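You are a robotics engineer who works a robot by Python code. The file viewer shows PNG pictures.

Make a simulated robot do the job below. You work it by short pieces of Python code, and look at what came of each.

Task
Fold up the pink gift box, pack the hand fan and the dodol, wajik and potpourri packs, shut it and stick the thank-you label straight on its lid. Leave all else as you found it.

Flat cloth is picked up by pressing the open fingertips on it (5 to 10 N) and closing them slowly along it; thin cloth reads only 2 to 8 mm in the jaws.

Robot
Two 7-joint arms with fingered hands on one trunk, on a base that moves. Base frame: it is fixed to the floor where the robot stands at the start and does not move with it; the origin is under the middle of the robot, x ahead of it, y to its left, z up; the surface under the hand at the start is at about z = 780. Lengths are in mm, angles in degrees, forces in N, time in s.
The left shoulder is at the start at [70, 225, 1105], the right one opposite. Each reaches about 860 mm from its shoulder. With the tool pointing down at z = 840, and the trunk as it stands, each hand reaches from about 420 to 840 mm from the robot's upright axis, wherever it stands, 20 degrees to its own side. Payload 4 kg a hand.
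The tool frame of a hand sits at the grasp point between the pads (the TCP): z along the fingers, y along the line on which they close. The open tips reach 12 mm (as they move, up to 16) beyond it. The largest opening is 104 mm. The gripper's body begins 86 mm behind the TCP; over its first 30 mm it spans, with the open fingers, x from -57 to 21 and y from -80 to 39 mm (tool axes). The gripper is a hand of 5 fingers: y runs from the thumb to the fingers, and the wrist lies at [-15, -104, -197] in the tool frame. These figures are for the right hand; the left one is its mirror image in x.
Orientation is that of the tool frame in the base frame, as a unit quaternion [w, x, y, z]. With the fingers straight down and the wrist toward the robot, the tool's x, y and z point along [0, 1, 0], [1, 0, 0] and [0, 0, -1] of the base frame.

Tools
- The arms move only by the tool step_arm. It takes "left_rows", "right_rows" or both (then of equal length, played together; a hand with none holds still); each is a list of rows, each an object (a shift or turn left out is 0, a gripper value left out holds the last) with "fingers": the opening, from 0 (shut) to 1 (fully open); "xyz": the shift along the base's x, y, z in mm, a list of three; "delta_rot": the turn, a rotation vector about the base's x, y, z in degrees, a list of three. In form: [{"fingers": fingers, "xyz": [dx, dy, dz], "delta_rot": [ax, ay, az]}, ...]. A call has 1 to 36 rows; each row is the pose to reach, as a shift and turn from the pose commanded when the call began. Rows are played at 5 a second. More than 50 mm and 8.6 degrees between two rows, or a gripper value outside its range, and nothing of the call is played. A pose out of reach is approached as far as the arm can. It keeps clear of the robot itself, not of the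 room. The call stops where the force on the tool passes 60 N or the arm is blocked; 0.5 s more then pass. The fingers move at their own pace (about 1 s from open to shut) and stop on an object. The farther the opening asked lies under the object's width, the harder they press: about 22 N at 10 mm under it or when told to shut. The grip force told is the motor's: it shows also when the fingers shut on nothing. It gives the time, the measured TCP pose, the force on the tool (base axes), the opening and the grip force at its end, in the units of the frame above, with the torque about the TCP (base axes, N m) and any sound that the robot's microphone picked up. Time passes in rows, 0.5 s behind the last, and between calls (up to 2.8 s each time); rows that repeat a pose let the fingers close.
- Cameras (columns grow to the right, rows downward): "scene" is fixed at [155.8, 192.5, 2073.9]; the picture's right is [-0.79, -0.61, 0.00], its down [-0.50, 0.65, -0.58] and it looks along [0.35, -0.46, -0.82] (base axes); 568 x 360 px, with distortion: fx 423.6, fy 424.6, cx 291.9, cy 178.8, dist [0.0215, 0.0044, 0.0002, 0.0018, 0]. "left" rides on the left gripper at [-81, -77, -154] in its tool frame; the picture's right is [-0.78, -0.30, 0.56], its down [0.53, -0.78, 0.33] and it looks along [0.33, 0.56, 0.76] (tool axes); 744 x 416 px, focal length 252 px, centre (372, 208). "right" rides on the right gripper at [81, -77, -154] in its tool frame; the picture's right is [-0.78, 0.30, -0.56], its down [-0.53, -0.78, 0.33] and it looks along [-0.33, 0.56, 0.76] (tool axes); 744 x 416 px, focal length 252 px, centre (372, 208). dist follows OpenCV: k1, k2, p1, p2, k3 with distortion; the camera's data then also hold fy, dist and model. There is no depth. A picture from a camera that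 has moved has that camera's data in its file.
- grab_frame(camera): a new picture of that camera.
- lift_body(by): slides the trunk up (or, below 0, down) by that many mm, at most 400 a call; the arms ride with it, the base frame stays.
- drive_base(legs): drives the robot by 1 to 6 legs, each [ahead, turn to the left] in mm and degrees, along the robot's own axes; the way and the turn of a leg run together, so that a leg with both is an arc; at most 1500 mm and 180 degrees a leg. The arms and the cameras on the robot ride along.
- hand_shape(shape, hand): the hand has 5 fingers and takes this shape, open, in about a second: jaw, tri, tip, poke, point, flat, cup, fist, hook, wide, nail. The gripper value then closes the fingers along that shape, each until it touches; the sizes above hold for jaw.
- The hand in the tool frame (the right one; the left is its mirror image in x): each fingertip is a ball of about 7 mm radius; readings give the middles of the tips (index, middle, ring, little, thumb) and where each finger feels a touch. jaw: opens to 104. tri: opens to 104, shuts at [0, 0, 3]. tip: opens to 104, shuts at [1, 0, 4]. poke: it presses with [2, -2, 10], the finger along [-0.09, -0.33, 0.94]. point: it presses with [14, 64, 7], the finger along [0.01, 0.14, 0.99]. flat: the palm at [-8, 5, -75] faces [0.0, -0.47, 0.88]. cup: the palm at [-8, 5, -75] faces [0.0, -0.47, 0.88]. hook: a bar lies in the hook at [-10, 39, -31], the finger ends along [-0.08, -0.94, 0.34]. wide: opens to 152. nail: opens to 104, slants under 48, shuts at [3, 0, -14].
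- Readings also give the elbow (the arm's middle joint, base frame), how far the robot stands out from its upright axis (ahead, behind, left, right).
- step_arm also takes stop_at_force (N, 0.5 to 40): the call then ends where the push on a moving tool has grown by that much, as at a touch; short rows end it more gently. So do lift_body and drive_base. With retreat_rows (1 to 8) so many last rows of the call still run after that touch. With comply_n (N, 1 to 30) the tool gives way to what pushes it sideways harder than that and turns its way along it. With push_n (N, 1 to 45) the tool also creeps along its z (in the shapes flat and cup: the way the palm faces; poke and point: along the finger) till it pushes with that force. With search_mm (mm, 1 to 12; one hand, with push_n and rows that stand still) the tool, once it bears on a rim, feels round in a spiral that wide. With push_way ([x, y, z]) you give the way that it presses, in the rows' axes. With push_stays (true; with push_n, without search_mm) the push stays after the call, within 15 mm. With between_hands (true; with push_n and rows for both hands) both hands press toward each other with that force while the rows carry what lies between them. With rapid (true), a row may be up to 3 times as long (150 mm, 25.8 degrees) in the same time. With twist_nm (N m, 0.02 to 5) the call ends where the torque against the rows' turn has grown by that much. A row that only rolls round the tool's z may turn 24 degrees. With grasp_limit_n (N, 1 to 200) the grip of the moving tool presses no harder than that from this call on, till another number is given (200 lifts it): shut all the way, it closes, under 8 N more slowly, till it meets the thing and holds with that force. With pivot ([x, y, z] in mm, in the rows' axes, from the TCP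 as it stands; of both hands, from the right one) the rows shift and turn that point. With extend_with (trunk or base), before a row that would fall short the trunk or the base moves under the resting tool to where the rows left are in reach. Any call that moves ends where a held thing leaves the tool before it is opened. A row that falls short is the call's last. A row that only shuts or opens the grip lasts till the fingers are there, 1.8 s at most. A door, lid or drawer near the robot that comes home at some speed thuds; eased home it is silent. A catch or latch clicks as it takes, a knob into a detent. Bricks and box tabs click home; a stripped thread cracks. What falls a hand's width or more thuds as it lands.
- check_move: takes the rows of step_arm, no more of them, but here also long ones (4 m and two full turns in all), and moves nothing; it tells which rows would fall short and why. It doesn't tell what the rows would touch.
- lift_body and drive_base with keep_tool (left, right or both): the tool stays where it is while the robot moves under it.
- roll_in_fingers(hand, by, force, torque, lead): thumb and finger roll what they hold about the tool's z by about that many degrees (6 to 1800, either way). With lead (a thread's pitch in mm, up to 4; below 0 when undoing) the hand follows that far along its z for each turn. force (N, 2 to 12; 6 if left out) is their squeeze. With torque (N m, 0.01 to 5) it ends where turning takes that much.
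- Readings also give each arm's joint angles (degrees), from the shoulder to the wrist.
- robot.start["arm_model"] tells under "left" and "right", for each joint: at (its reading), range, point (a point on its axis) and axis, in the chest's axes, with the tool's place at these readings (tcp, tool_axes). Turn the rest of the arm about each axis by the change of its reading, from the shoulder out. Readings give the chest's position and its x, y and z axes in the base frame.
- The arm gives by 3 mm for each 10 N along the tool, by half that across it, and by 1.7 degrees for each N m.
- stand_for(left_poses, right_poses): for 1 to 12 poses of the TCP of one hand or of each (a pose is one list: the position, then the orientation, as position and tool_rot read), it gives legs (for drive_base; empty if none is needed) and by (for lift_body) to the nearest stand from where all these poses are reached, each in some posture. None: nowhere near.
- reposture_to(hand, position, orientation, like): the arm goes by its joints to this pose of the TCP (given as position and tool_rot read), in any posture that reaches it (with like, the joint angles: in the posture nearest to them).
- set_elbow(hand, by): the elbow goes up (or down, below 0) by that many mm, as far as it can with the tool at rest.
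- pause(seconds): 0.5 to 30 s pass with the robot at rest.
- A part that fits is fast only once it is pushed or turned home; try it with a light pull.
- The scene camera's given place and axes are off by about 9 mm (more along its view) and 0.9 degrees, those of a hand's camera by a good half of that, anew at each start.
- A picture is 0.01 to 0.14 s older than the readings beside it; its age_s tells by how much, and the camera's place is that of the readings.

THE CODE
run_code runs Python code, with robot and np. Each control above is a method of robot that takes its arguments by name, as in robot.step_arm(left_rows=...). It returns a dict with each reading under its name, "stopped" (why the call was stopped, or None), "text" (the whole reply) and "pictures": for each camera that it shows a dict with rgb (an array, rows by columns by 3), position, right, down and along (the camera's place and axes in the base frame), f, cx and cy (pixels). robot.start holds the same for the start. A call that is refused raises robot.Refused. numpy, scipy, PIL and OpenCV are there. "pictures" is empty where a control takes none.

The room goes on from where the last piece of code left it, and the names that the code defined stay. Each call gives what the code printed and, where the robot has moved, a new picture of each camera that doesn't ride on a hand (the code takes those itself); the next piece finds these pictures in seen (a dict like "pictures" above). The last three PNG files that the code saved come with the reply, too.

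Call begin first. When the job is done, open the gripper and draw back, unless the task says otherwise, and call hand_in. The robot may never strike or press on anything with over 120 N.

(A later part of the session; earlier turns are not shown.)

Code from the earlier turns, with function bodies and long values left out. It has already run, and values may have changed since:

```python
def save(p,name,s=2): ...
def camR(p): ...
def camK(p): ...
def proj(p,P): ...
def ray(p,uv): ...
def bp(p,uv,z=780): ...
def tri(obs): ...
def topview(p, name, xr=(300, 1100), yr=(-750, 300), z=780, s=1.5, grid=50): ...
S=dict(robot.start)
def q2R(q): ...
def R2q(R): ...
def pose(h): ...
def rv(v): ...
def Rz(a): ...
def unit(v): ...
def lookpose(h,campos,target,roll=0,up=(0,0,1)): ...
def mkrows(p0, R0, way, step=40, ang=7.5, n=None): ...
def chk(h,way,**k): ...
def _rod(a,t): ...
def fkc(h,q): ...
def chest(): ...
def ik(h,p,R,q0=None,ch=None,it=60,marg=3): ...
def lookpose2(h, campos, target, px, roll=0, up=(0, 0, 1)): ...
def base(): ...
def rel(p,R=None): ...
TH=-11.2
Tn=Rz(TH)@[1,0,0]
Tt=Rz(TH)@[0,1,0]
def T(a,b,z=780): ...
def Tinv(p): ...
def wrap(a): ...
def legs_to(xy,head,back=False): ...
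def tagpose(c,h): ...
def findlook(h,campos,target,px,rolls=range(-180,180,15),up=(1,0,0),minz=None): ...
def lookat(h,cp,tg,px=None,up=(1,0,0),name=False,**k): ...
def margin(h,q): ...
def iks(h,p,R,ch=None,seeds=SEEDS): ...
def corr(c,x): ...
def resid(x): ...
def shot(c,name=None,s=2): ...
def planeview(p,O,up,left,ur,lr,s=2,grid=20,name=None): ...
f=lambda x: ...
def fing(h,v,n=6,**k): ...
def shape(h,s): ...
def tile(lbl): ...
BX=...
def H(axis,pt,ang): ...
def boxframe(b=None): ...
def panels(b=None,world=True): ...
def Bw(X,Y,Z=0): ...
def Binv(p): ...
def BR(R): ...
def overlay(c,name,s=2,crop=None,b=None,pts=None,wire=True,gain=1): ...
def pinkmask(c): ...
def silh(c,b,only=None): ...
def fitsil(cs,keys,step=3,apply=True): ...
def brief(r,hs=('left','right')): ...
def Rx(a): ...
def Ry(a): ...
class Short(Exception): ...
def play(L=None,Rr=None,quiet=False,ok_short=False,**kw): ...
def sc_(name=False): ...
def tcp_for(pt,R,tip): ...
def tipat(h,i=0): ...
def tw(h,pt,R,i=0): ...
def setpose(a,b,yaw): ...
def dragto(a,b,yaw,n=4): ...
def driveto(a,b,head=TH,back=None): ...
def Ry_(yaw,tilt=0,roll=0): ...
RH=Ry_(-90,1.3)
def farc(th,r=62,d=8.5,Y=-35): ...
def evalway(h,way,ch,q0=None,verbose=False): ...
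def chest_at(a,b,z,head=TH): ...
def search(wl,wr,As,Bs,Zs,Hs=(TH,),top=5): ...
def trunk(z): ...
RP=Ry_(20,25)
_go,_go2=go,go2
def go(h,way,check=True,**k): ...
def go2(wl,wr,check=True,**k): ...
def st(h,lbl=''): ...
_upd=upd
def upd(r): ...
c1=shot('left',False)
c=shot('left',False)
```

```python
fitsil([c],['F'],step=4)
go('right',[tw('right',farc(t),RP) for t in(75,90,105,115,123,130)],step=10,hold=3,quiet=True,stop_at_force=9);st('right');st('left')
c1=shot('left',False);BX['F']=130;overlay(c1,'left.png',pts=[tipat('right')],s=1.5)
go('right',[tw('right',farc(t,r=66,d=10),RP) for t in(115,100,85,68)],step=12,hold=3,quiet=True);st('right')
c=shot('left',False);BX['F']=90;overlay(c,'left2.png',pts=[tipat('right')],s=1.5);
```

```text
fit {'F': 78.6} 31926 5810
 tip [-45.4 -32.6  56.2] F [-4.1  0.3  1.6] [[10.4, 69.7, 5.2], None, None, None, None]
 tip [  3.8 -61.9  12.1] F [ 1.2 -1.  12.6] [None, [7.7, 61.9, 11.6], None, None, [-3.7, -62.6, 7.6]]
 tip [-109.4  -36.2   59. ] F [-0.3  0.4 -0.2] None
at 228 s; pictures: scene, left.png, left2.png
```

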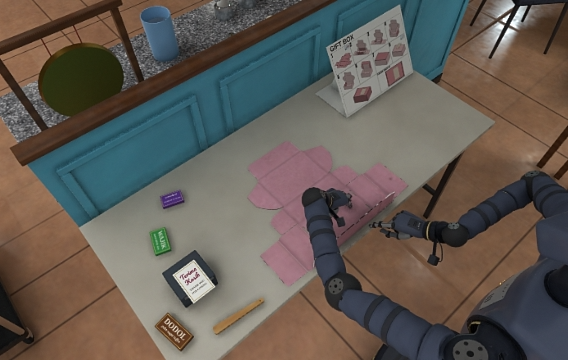

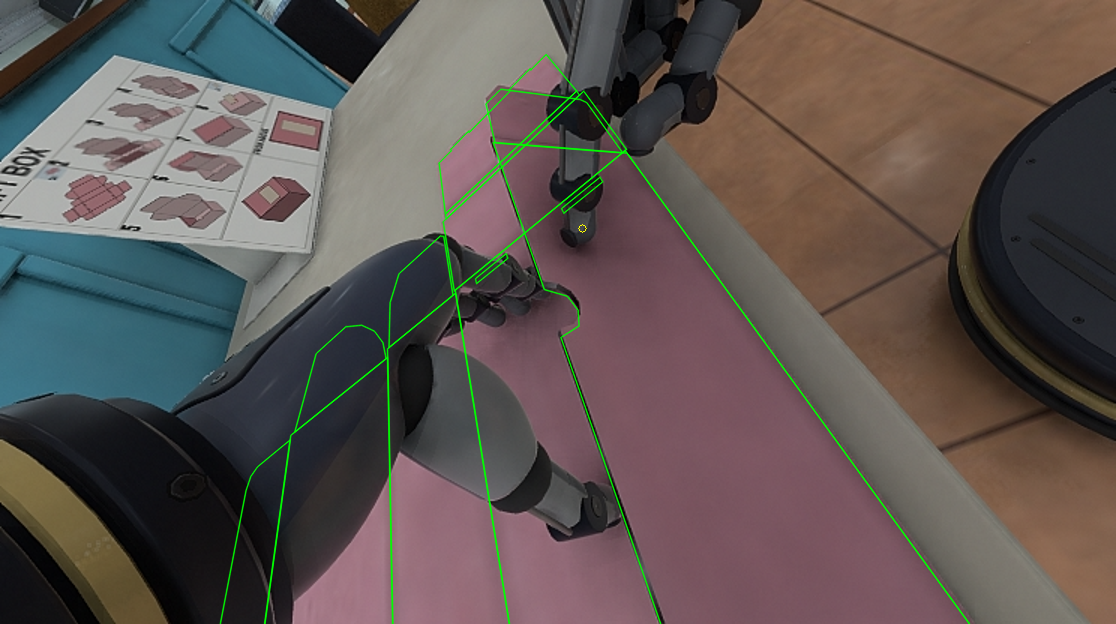

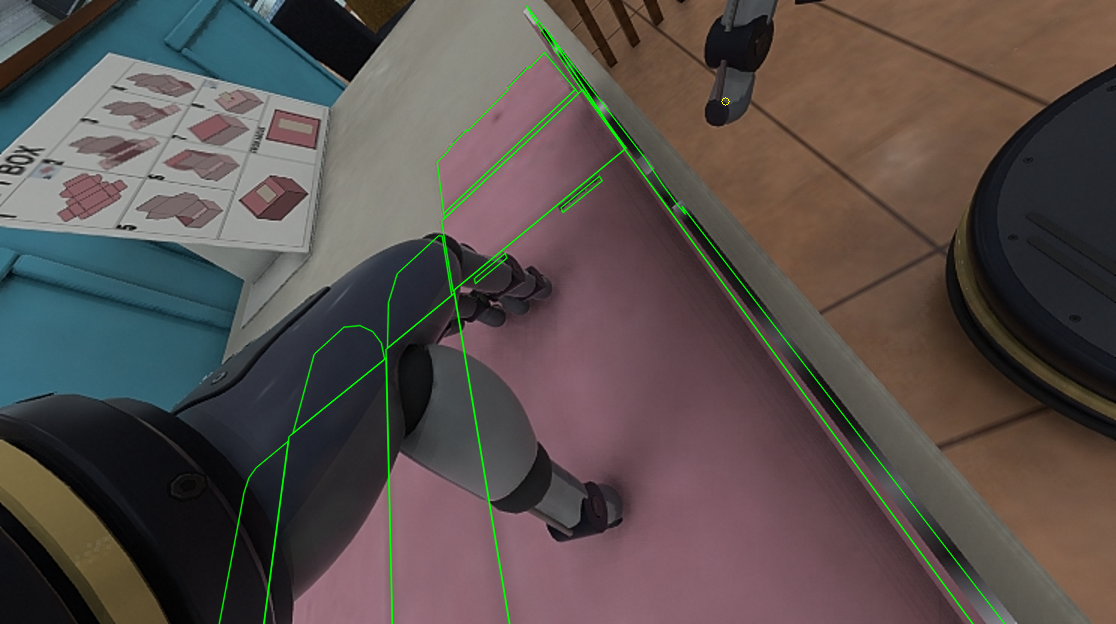

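```python
p,R=pose('left');go('left',(p+[0,0,130],R),quiet=True)
go('right',[tw('right',Bw(-115,-150,70),RP),tw('right',Bw(-115,-260,90),RP),tw('right',Bw(20,-280,150),Ry_(10,5))],quiet=True)
shape('right','hook');print(S['right_fingertips'])
tipH=np.array(S['right_fingertips'][1])
def barc(th,r=292,d=8,Y=-60):
    t=np.radians(th);return Bw(77+r*np.cos(t)+d*np.sin(t),Y,1.5+r*np.sin(t)-d*np.cos(t))
def tw(h,pt,R,i=0): return (tcp_for(pt,R,S[h+'_fingertips'][i]),R)
RK=Ry_(0,0)
way=[tw('right',Bw(412,-60,7),RK,1)]+[tw('right',barc(t),RK,1) for t in(20,40,60,75)]
search([(Bw(5,0,13),RH)],way,(-260,-300,-340),(-400,-300,-220),(1000,1100),Hs=(TH,TH+15))
```

```text
[[7.2, 34.9, -14.9], [-11.2, 38.8, -8.7], [-28.8, 34.1, -12.9], [-48.3, 25.6, -29.1], [50.2, 49.3, -42.3]]
[18.9, -260.0, -220.0, 1100.0, -11.2, 29.0, 19.0, 994.0, 1011.0]
[15.8, -300.0, -220.0, 1100.0, -11.2, 29.0, 16.0, 998.0, 1016.0]
[15.1, -340.0, -300.0, 1100.0, 3.8, 21.0, 15.0, 999.0, 1017.0]
[14.0, -300.0, -300.0, 1100.0, -11.2, 40.0, 14.0, 997.0, 1015.0]
[12.1, -260.0, -300.0, 1100.0, -11.2, 33.0, 12.0, 992.0, 1008.0]
at 235 s; pictures: scene
```

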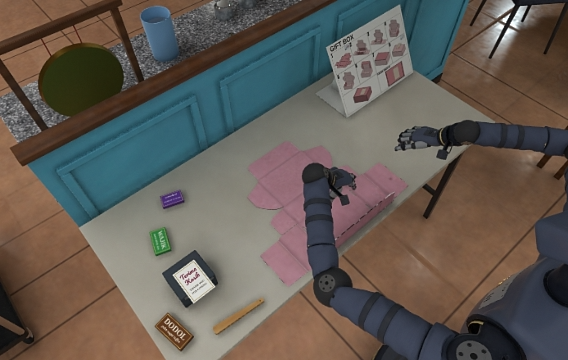

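```python
go2((pose('left')[0]+[0,0,130],None),(pose('right')[0]+[0,0,130],None),quiet=True)
driveto(-335,-290,0.0)
trunk(1090)
def hold(h,X,Y,R,n=12,zhi=130,z0=24):
    p,_=pose(h);zc=max(zhi,0)
    go(h,[(Bw(X,Y,zc),R),(Bw(X,Y,z0),R)],quiet=True)
    _go(h,(Bw(X,Y,z0-16),R),step=3,stop_at_force=3,quiet=True)
    p,R=pose(h);_go(h,(p,R),hold=4,push_n=n,push_stays=True,push_way=[0,0,-1])
hold('left',5,0,RH,zhi=170)
go('right',[tw('right',Bw(300,-100,120),RK,1),tw('right',Bw(415,-60,60),RK,1),tw('right',Bw(415,-60,20),RK,1)])
c=shot('right',False);overlay(c,'right.png',pts=[tipat('right',i) for i in range(5)]);
```

```text
None [  75.3 -306.1   -0.1] [-334.7 -285.6    0. ]
trunk 1091.9 None
t=247.2 stop=stopped in row 5 (left hand): the force on the tool changed by as much as was asked; the commanded pose now li
 l B=[ 4.3 -1.1 12.9] F(B)=[-0.7 -0.2  0.3] w=98.7 g=0.1 touch=[None, [7.0, 61.5, 11.6], None, None, None] q=[67, 1, -81, 85, 81, -60, -23]
t=248.7 stop=
 l B=[ 4.4 -0.5 11.5] F(B)=[-0.6  3.2 12.7] w=103.6 g=0.0 touch=[None, [8.1, 60.5, 12.1], None, None, [0.6, -59.8, 8.3]] q=[67, 1, -81, 85, 81, -60, -24]
t=251.0 stop=
 r B=[375.2 -46.4   9. ] F(B)=[ 0.4 -0.3  0. ] w=40.0 g=0.2 touch=None q=[75, 30, -78, 46, 58, -52, 34]
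at 251 s; pictures: scene, right.png
```

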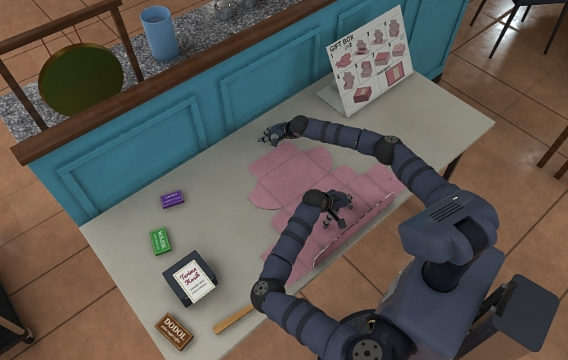

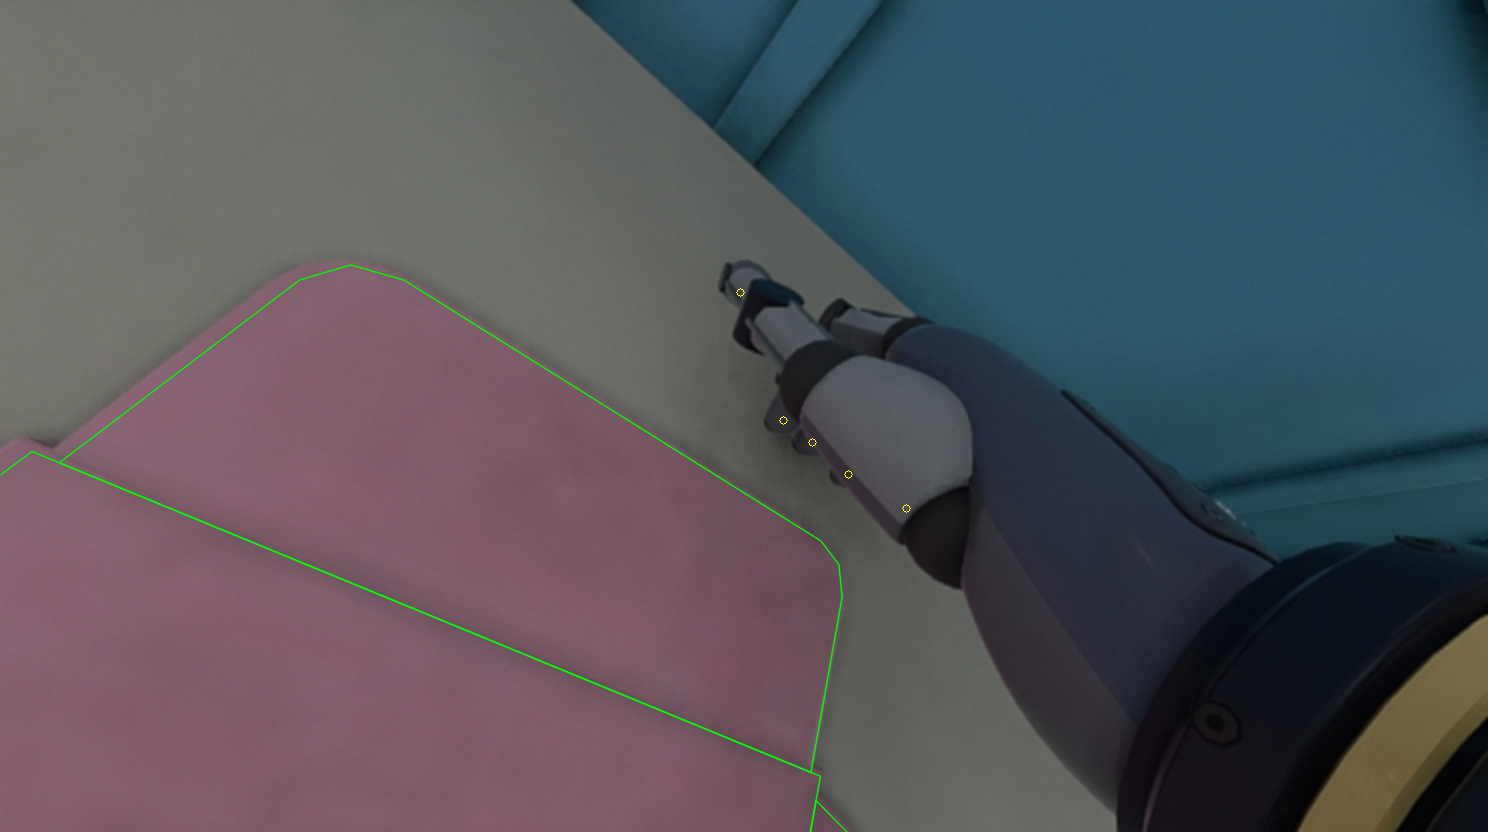

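```python
go('right',tw('right',Bw(415,-60,0),RK,1),step=2,stop_at_force=2)
p,R=pose('right')
for n in(3,7):
    _go('right',(pose('right')[0],R),hold=4,push_n=n,push_way=[0,0,-1],quiet=True);st('right');print(S['right_fingertips'],[Binv(tipat('right',i)) for i in range(3)])
```

```text
t=255.7 stop=stopped in row 11 (right hand): the force on the tool changed by as much as was asked; the commanded pose now 
 r B=[379.6 -50.5  -3.1] F(B)=[-0.5  0.5  2.3] w=40.0 g=0.1 touch=[None, [-10.4, 33.0, -4.3], None, None, None] q=[74, 29, -77, 43, 58, -50, 33]
 tip [411.9 -42.2  14.7] F [-0.   0.2  4.3] [None, [-8.3, 33.7, -2.5], None, None, None]
[[7.7, 32.5, -17.5], [-10.2, 36.7, -9.8], [-29.3, 31.3, -15.2], [-46.7, 21.9, -30.4], [49.8, 47.5, -40.5]] [array([411.9, -42.2,  14.7]), array([416.2, -60.1,   7.1]), array([410.8, -79.2,  12.4])]
 tip [412.8 -41.4  12.6] F [-0.7  0.6  7.2] [None, [-9.1, 33.9, -3.8], None, None, None]
[[7.7, 32.5, -17.5], [-10.3, 35.9, -11.1], [-29.3, 31.3, -15.2], [-46.7, 21.9, -30.4], [49.8, 47.5, -40.5]] [array([412.8, -41.4,  12.6]), array([416.4, -59.4,   6.2]), array([411.8, -78.4,  10.3])]
at 258 s; pictures: scene
```

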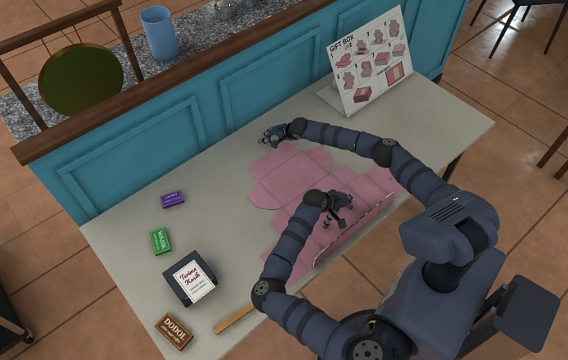

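```python
p,R=pose('right');go('right',(p+[0,0,45],R),quiet=True)
shape('right','nail');fing('right',0.44,quiet=True);print(S['right_fingertips'],S['right_grip_width'])
RN=Ry_(45,0)
go('right',[tw('right',Bw(407,-50,45),RN),tw('right',Bw(407,-50,20),RN)],quiet=True)
go('right',tw('right',Bw(407,-50,0),RN),step=2,stop_at_force=2)
print([Binv(tipat('right',i)) for i in (0,4)])
c=shot('right',False);overlay(c,'right.png',pts=[tipat('right',i) for i in (0,4)],crop=(200,60,560,330),s=4);
```

```text
[[0.9, 30.7, -13.7], [-9.1, -4.3, -47.5], [-25.6, -7.0, -54.9], [-37.0, -9.2, -62.0], [2.0, -30.9, -14.1]] 46.1
Traceback (most recent call last):
  File "code44", line 5, in <module>
    go('right',[tw('right',Bw(407,-50,45),RN),tw('right',Bw(407,-50,20),RN)],quiet=True)
    ~~^^^^^^^^^^^^^^^^^^^^^^^^^^^^^^^^^^^^^^^^^^^^^^^^^^^^^^^^^^^^^^^^^^^^^^^^^^^^^^^^^^
  File "code36", line 9, in go
    if not t.startswith('every'): raise Short(t[:330])
                                  ^^^^^^^^^^^^^^^^^^^^
Short: right hand would fall short: row 2, 3 (row 2: the arm is stretched; short by 5.0 mm and 8.0 degrees; no clear posture reaches the last pose from here; it does with the base 100.0 mm ahead and 0.0 to the left; it does with the tool turned by [-6.0, -29.0, 0.0] degrees about the base axes; with extend_with the robot looks for a pl
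at 265 s; pictures: scene
```

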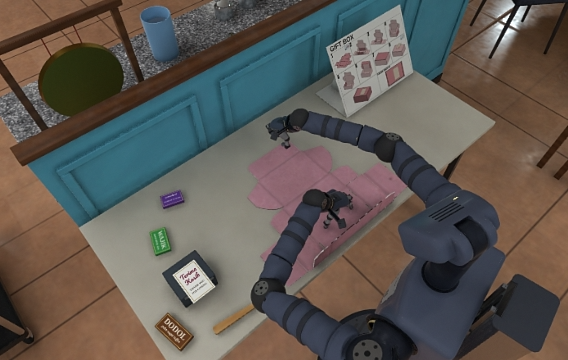

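```python
p,R=pose('left');go('left',(p+[0,0,15],R),quiet=True)
r=upd(robot.drive_base(legs=[[55,0]],keep_tool='left'));brief(r)
trunk(S['chest position'][2]-0.1) if False else None
hold('left',5,0,RH,zhi=26)
RN=Ry_(38,0)
dN=RN[:,1]
go('right',[tw('right',Bw(407,-62,50),RN),tw('right',Bw(407,-62,20),RN)],quiet=True)
go('right',tw('right',Bw(407,-62,0),RN),step=2,stop_at_force=2)
print([Binv(tipat('right',i)) for i in (0,4)])
c=shot('right',False);overlay(c,'right.png',pts=[tipat('right',i) for i in (0,4)],crop=(200,60,560,330),s=4);
```

```text
t=269.3 stop=
 l B=[ 3.6 -1.8 21.6] F(B)=[ 0.7 -0.4 -0.3] w=100.3 g=0.0 touch=None q=[66, 2, -83, 96, 74, -61, -12]
 r B=[433.6 -39.7  35.2] F(B)=[-0.2  0.7 -0.8] w=46.1 g=0.0 touch=None q=[77, 30, -76, 46, 58, -55, 32]
t=271.9 stop=stopped in row 7 (left hand): the force on the tool changed by as much as was asked; the commanded pose now li
 l B=[ 4.4 -2.  13.1] F(B)=[-0.2 -0.   1.5] w=100.3 g=0.1 touch=[None, None, None, None, [0.1, -59.8, 8.6]] q=[65, 2, -83, 95, 74, -60, -13]
t=273.3 stop=
 l B=[ 4.5 -1.3 11. ] F(B)=[-0.5  1.2 12.3] w=101.5 g=0.1 touch=[None, [8.9, 61.2, 10.3], None, None, [0.2, -63.5, 5.1]] q=[65, 2, -83, 95, 74, -58, -14]
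t=277.3 stop=stopped in row 7 (right hand): the force on the tool changed by as much as was asked; the commanded pose now l
 r B=[383.7 -81.6  -2.8] F(B)=[-0.1  0.2  0.7] w=46.1 g=0.1 touch=[None, None, None, None, [-3.0, -25.5, -6.1]] q=[67, 40, -64, 50, 86, -53, -26]
[array([407.4, -61.9,  10.8]), array([358.9, -99. ,  12.2])]
at 277 s; pictures: scene, right.png
```

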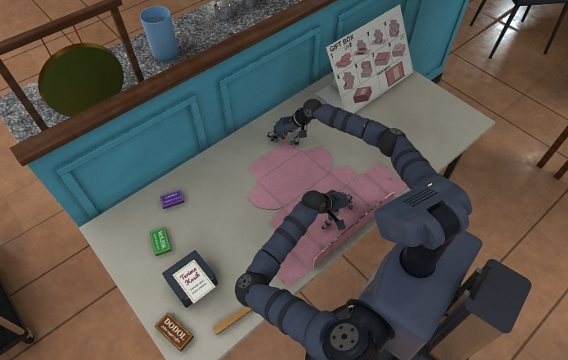

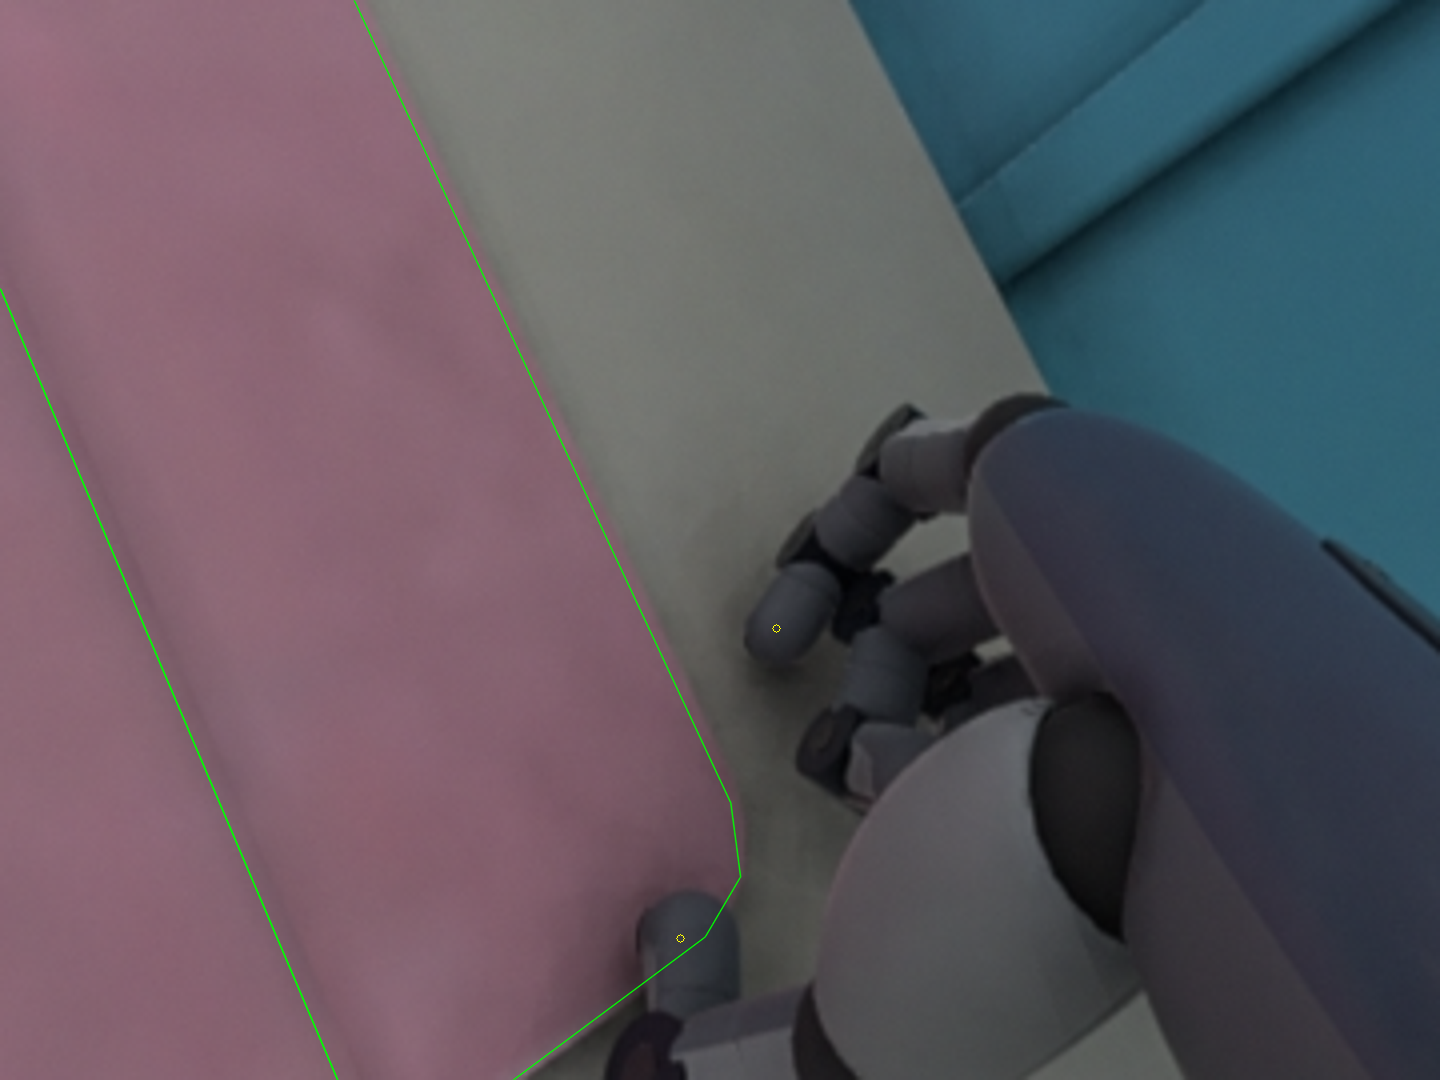

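```python
RN=Ry_(38,-6)
go('right',tw('right',Bw(405,-62,13),RN),quiet=True)
go('right',tw('right',Bw(405,-62,0),RN),step=2,stop_at_force=2)
p,R=pose('right');_go('right',(p,R),hold=3,push_n=3,push_way=[0,0,-1],quiet=True);st('right')
dN=unit(RN[:,1]*[1,1,0])
for d in(18,12,12):
    p,R=pose('right');r=_go('right',(p-dN*d,R),step=3,push_n=3,push_way=[0,0,-1],stop_at_force=7,quiet=True);st('right');st('left')
    if r['stopped']:break
c=shot('right',False);overlay(c,'right.png',pts=[tipat('right',i) for i in (0,4)],crop=(200,60,560,330),s=3);
```

```text
t=279.6 stop=stopped in row 6 (right hand): the force on the tool changed by as much as was asked; the commanded pose now l
 r B=[380.1 -82.3  -4. ] F(B)=[-0.1 -0.4  1.8] w=46.0 g=0.1 touch=[[5.4, 26.2, -6.2], None, None, None, None] q=[70, 37, -66, 45, 84, -58, -26]
 tip [404.4 -61.8   6.7] F [-0.2 -0.6  3.7] [[4.4, 27.6, -5.8], None, None, None, None]
 tip [390.9 -71.4   7.8] F [1.6 1.5 2.8] [[4.1, 27.7, -6.5], None, None, None, None]
 tip [ -2.  -60.5  11.1] F [-0.5  1.3 12.6] [None, [9.5, 62.0, 10.8], None, None, [-0.3, -64.2, 5.2]]
 tip [384.5 -77.6   6.6] F [ 7.9 -0.5  2. ] [[3.2, 29.3, -5.6], None, None, None, None]
 tip [ -4.  -62.   11.5] F [-2.9  0.2 11.6] [None, [8.6, 64.0, 11.2], None, None, [0.0, -64.7, 3.2]]
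 tip [373.  -87.6   7.4] F [ 9.3 -1.3  2.1] [[4.5, 27.0, -7.3], None, None, None, None]
 tip [ -3.8 -61.9  12. ] F [-2.6  0.8 13. ] [None, [8.9, 61.3, 11.7], None, None, [1.1, -64.6, 4.2]]
at 285 s; pictures: scene, right.png
```

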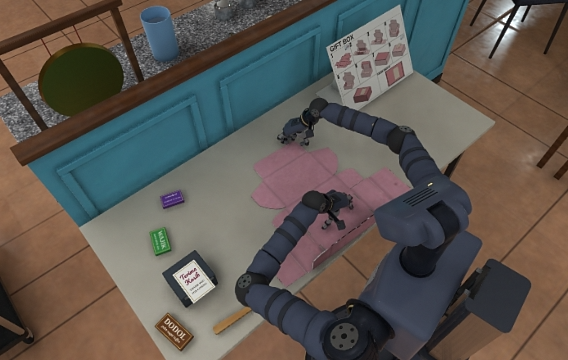

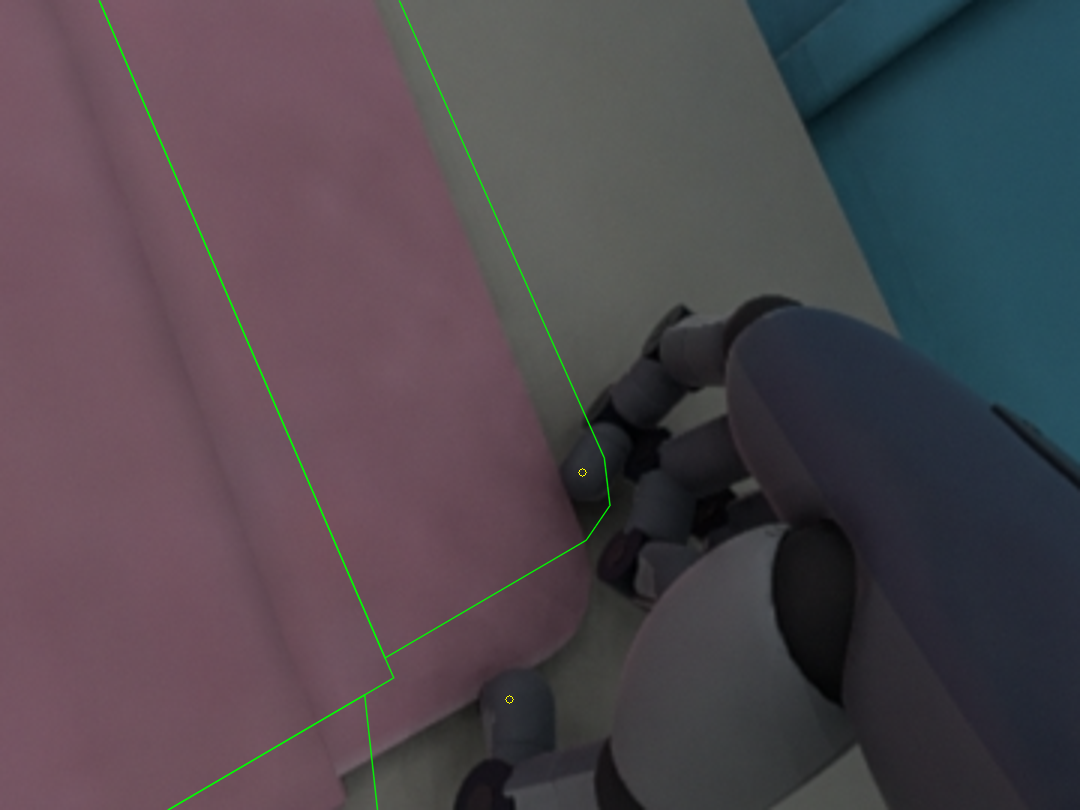

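```python
p,R=pose('right');go('right',[(p+dN*8,R),(p+dN*8+[0,0,150]-Tn*80,R)],quiet=True)
p,R=pose('left');go('left',(p+[0,0,170],R),quiet=True)
r=upd(robot.drive_base(legs=[[-130,0]]));print(Tinv([*base()[:2],0]),base())
shape('right','point');shape('left','point')
RL=Ry_(-10,12);RR=Ry_(10,12)
go2([tw('left',Bw(100,215,150),RL)],[tw('right',Bw(100,-215,150),RR)],quiet=True)
cs=[sc_(),shot('left',False),shot('right',False)]
BX['yaw']-=3;fitsil(cs,['x','y','yaw'],step=5);fitsil(cs,['F'],step=3);print(Tinv([BX['x'],BX['y'],0]))
overlay(cs[1],'left.png',s=1.5);
```

```text
[-408.4 -300.4    0. ] [   0.1 -306.3   -0.2]
fit {'x': 468.4, 'y': -495.8, 'yaw': -14.4} 25619 9918
fit {'F': 88.0} 9918 9804
[  87.8 -395.3    0. ]
at 296 s; pictures: scene, left.png
```

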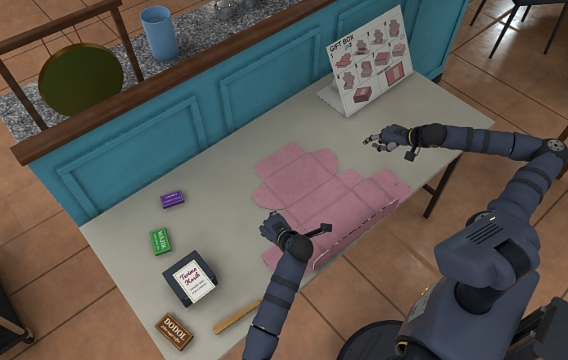

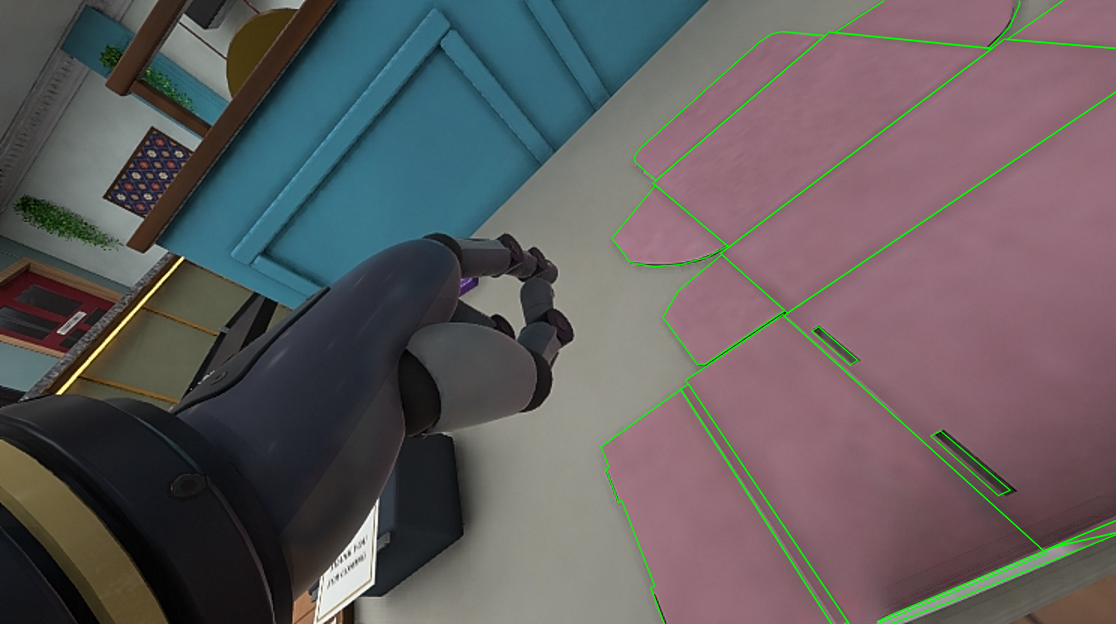

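```python
RL=Ry_(-15,3);RR=Ry_(15,3)
search([tw('left',Bw(100,212,5),RL),tw('left',Bw(10,197,5),RL)],[tw('right',Bw(100,-212,5),RR),tw('right',Bw(10,-197,5),RR)],(-408,),(-300,),(1090,1140),Hs=(0,))
go2([tw('left',Bw(100,212,15),RL)],[tw('right',Bw(100,-212,15),RR)],quiet=True)
go2([tw('left',Bw(100,212,5),RL),tw('left',Bw(86,198,5),RL)],[tw('right',Bw(100,-212,5),RR),tw('right',Bw(86,-198,5),RR)],step=5)
dragto(12,-395,TH,4)
pl,Rl=pose('left');pr,Rr_=pose('right')
go2([(pl+Tn*6+Tt*4,None),(pl+Tn*50+[0,0,150],None)],[(pr+Tn*6-Tt*4,None),(pr+Tn*50+[0,0,150],None)],quiet=True)
cs=[sc_(),shot('left',False),shot('right',False)]
fitsil(cs,['x','y','yaw'],step=3);print(Tinv([BX['x'],BX['y'],0]))
```

```text
[14.7, -408.0, -300.0, 1140.0, 0.0, 28.0, 15.0, 1001.0, 1129.0]
[10.0, -408.0, -300.0, 1090.0, 0.0, 24.0, 10.0, 976.0, 1095.0]
t=300.9 stop=
 l B=[ 30.6 225.9   2.7] F(B)=[ 0.1 -1.   0.1] w=96.0 g=0.1 touch=[[-14.0, 61.9, 6.8], None, None, None, None] q=[61, 31, -75, 104, 39, -65, 44]
 r B=[  30.2 -227.9    2. ] F(B)=[ 0.2 -0.6  1.8] w=0.2 g=0.0 touch=[[13.5, 63.7, 5.3], None, None, None, None] q=[50, 94, -76, 121, 45, -35, 51]
every row is in reach
left fingertips at the last pose, as n every row is in reach
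right fingertips at the last pose, as 
t=303.8 stop=
 l B=[ 28.2 229.1   2.1] F(B)=[0.5 0.3 2.9] w=96.0 g=0.0 touch=[[-14.7, 61.5, 5.9], None, None, None, None] q=[56, 39, -76, 123, 32, -71, 54]
 r B=[  24.8 -223.8    1.4] F(B)=[1.5 0.3 2.7] w=96.0 g=0.0 touch=[[14.3, 61.2, 5.6], None, None, None, None] q=[52, 103, -84, 133, 32, -34, 63]
fit {'x': 393.8, 'y': -481.1, 'yaw': -11.2} 11454 11325
[  11.8 -395.5    0. ]
at 305 s; pictures: scene
```

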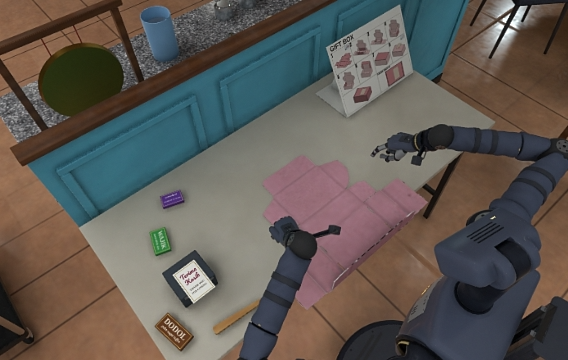

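```python
shape('left','jaw');shape('right','hook')
RH=Ry_(-90,1.3);RK=Ry_(0,0)
go('right',[tw('right',Bw(300,-120,120),RK,1),tw('right',Bw(420,-60,70),RK,1),tw('right',Bw(420,-60,12),RK,1)],quiet=True)
go('left',[(Bw(-40,0,170),RH),(Bw(-40,0,22),RH)],quiet=True)
for z in(14,12,10):
    go('left',(Bw(-40,0,z),RH),step=2,hold=2)
c=shot('right',False);overlay(c,'right.png',pts=[tipat('right',i) for i in (0,1,2)],s=1.5);
```

```text
t=315.6 stop=
 l B=[-39.9   2.   14.2] F(B)=[ 0.2 -0.1  0.1] w=97.6 g=0.0 touch=None q=[63, 8, -80, 101, 73, -62, -14]
t=316.5 stop=
 l B=[-38.5   1.   13. ] F(B)=[-0.2 -0.  -0.6] w=97.6 g=0.0 touch=None q=[63, 7, -81, 100, 73, -62, -14]
t=317.6 stop=
 l B=[-40.   -1.2  11.4] F(B)=[0.3 0.8 5.4] w=97.1 g=0.0 touch=[None, [13.5, 60.4, 10.9], None, None, [-0.3, -60.1, 8.7]] q=[63, 7, -81, 100, 72, -62, -13]
at 318 s; pictures: scene, right.png
```

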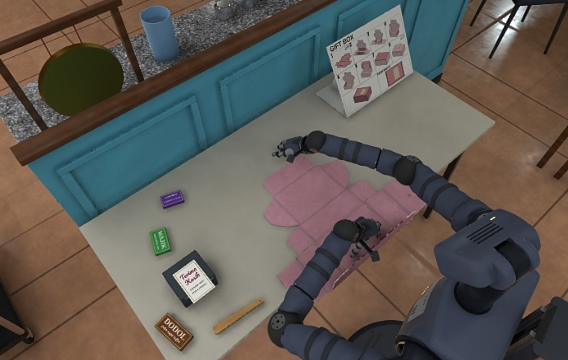

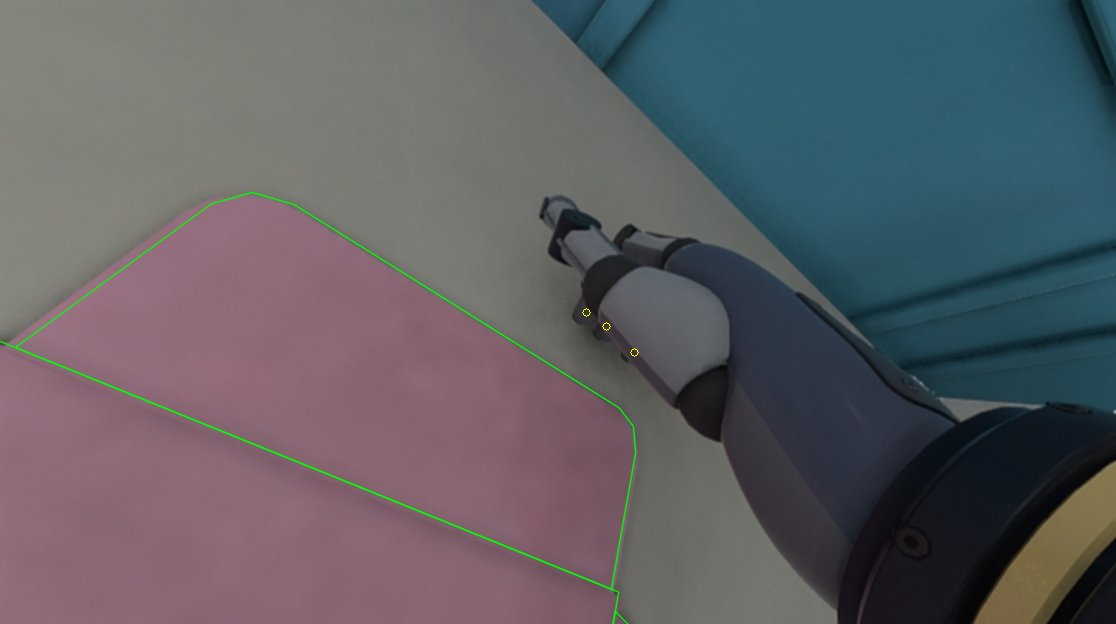

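```python
for z in(8,6):
    go('left',(Bw(-40,0,z),RH),step=2,hold=2,stop_at_force=10)
c=shot('right',False);overlay(c,'right.png',pts=[tipat('right',i) for i in (0,1,2)],s=1.5);
c=shot('left',False);overlay(c,'left.png',s=1.5);
```

```text
t=321.0 stop=
 l B=[-41.2   1.    9.7] F(B)=[ 1.1 -0.3  4.3] w=100.9 g=0.1 touch=[None, [16.1, 63.4, 10.9], None, None, None] q=[62, 8, -81, 101, 72, -62, -14]
t=322.3 stop=
 l B=[-41.2  -0.7   8.7] F(B)=[-0.5 -0.4  7.2] w=98.8 g=0.1 touch=[None, [15.3, 62.2, 11.2], None, None, None] q=[62, 7, -81, 100, 73, -61, -14]
at 322 s; pictures: scene, right.png, left.png
```

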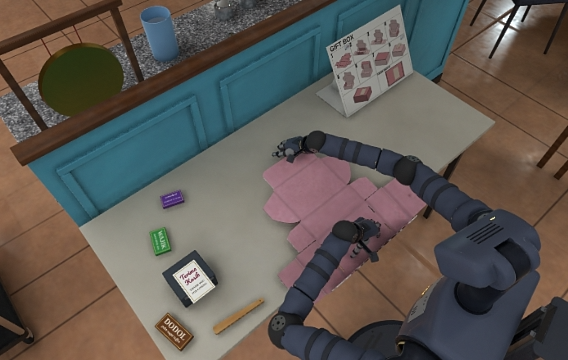

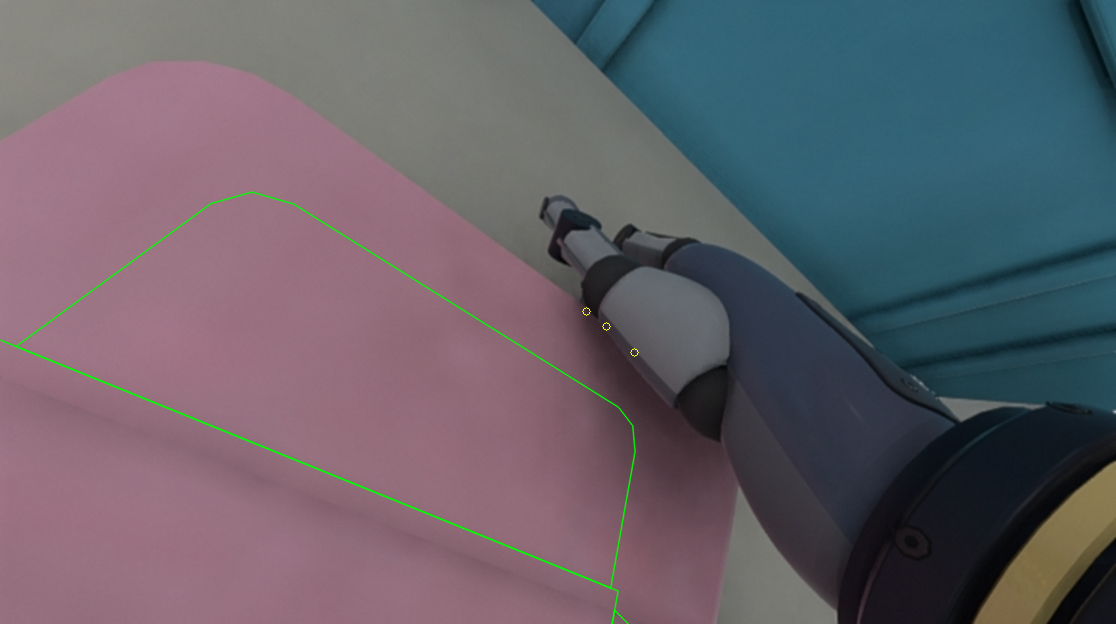

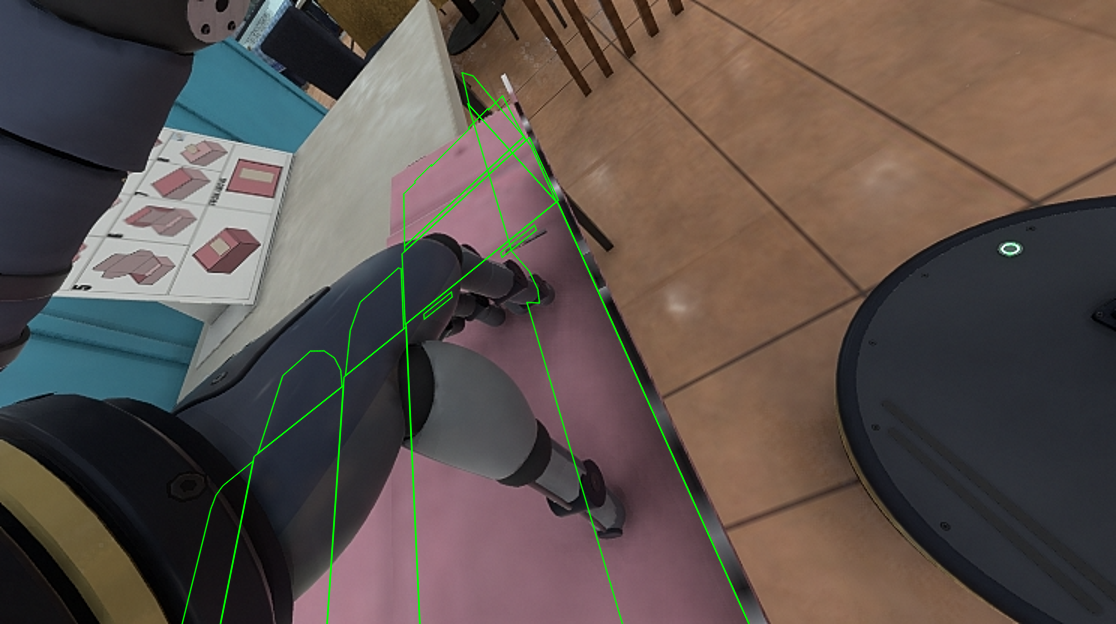

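```python
go('left',(Bw(-40,0,8),RH),step=2,hold=2)
go('right',tw('right',Bw(420,-60,9),RK,1),quiet=True)
go('right',tw('right',Bw(378,-60,9),RK,1),step=5,stop_at_force=2.5)
c=shot('right',False);overlay(c,'right.png',pts=[tipat('right',i) for i in (0,1,2)],s=1.5);
c=sc_();overlay(c,'scene.png',crop=(230,120,450,320),s=5);
```

```text
t=323.2 stop=
 l B=[-41.   -0.5   8.9] F(B)=[-2.6 -1.2  8.2] w=99.1 g=0.1 touch=[None, [14.6, 62.0, 10.6], None, None, None] q=[62, 7, -81, 100, 72, -62, -14]
t=326.3 stop=stopped in row 9 (right hand): the force on the tool changed by as much as was asked; the commanded pose now l
 r B=[344.3 -51.2   0.2] F(B)=[ 1.8 -0.3  0.9] w=39.8 g=0.0 touch=[None, None, None, [-47.0, 29.3, -37.2], [46.5, 36.2, -40.8]] q=[64, 34, -62, 65, 42, -62, 42]
at 326 s; pictures: scene, right.png, scene.png
```

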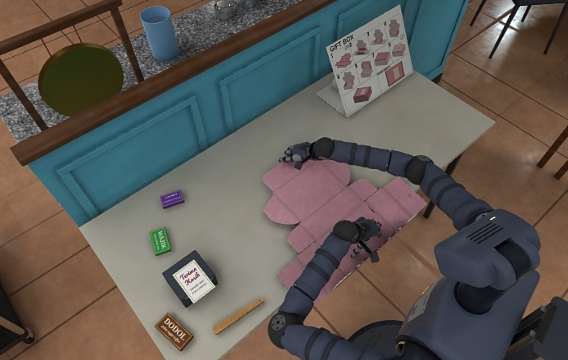

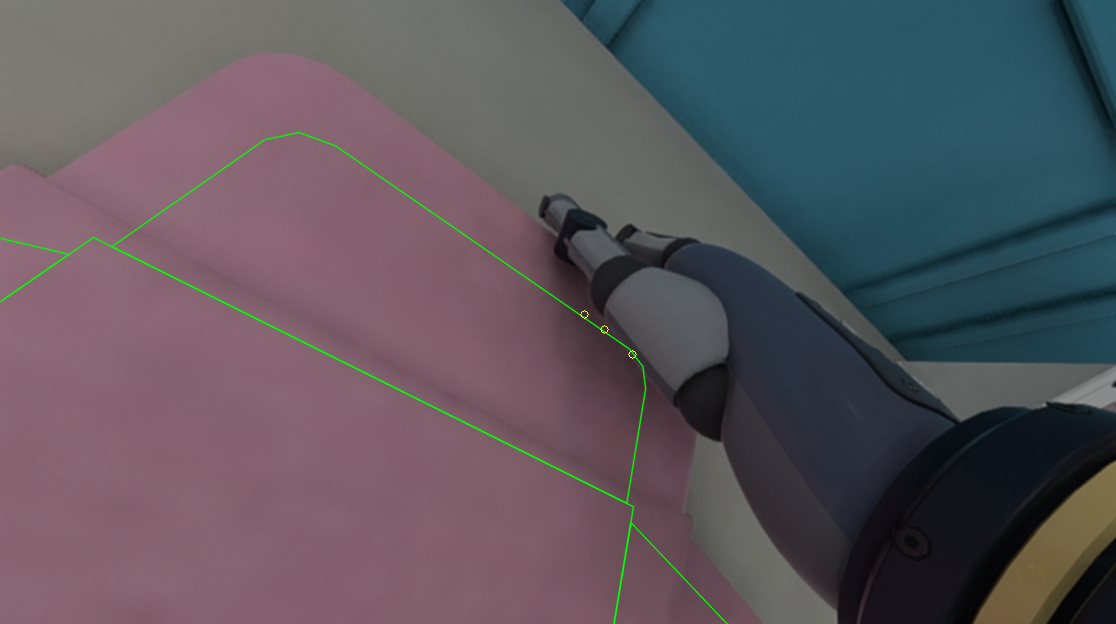

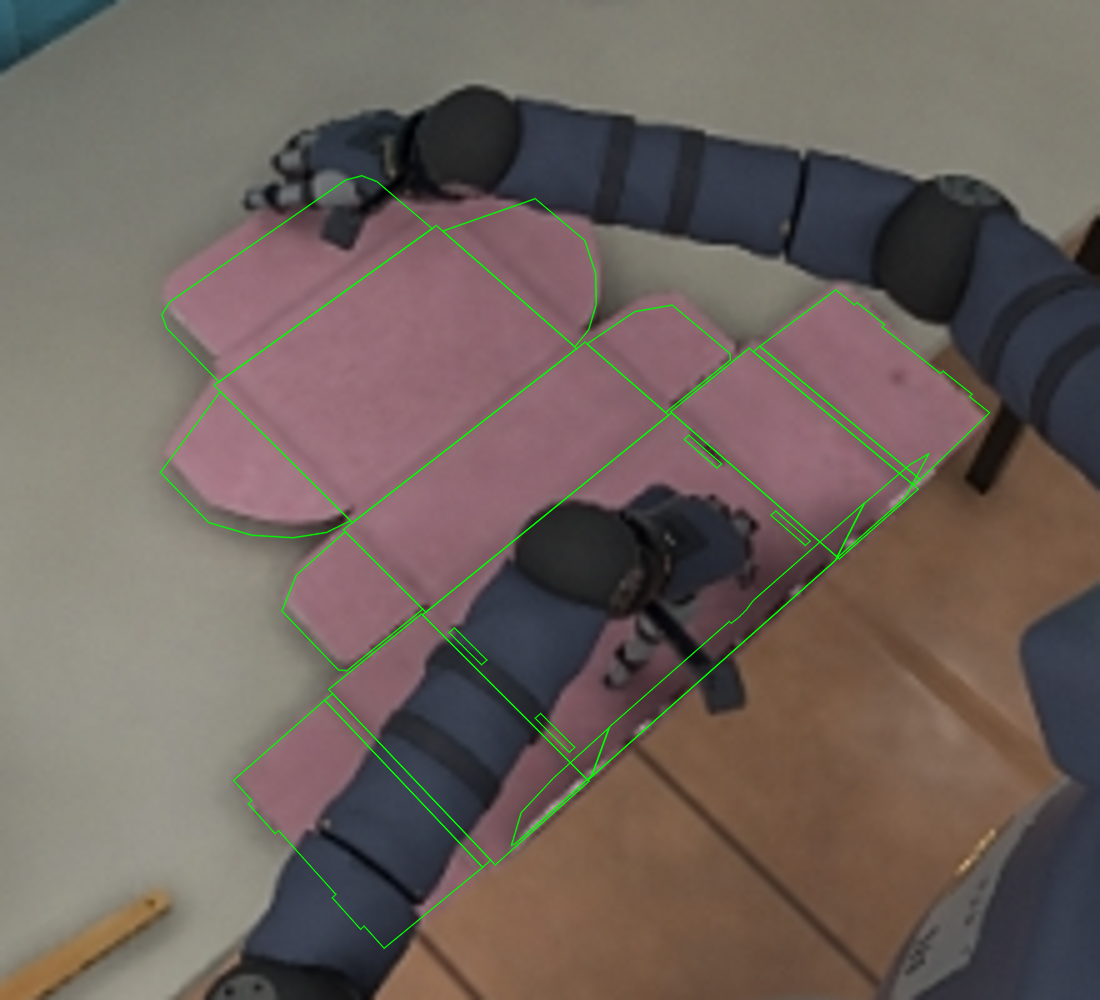

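```python
p,R=pose('right');Xb=BR(np.eye(3))[:,0];Yb=BR(np.eye(3))[:,1];Zb=np.array([0,0,1.])
go('right',[(p+Xb*4,R),(p+Xb*4-Yb*20+Zb*15,R)],step=5)
p,R=pose('right');go('right',(p-Xb*20,R),step=3,stop_at_force=2)
c=shot('right',False);overlay(c,'right.png',pts=[tipat('right',i) for i in (0,1,2)],s=3,crop=(200,60,560,330),wire=False,gain=1.3);
```

```text
t=327.9 stop=
 r B=[348.4 -70.8  13.9] F(B)=[0.2 0.1 0. ] w=39.8 g=0.1 touch=None q=[65, 36, -61, 65, 43, -63, 39]
t=329.7 stop=stopped in row 7 (right hand): the force on the tool changed by as much as was asked; the commanded pose now l
 r B=[335.  -71.2  15. ] F(B)=[ 0.5 -0.2  0.1] w=39.9 g=0.1 touch=[[9.8, 43.1, -28.3], None, None, None, None] q=[63, 38, -60, 70, 43, -65, 41]
at 330 s; pictures: scene, right.png
```

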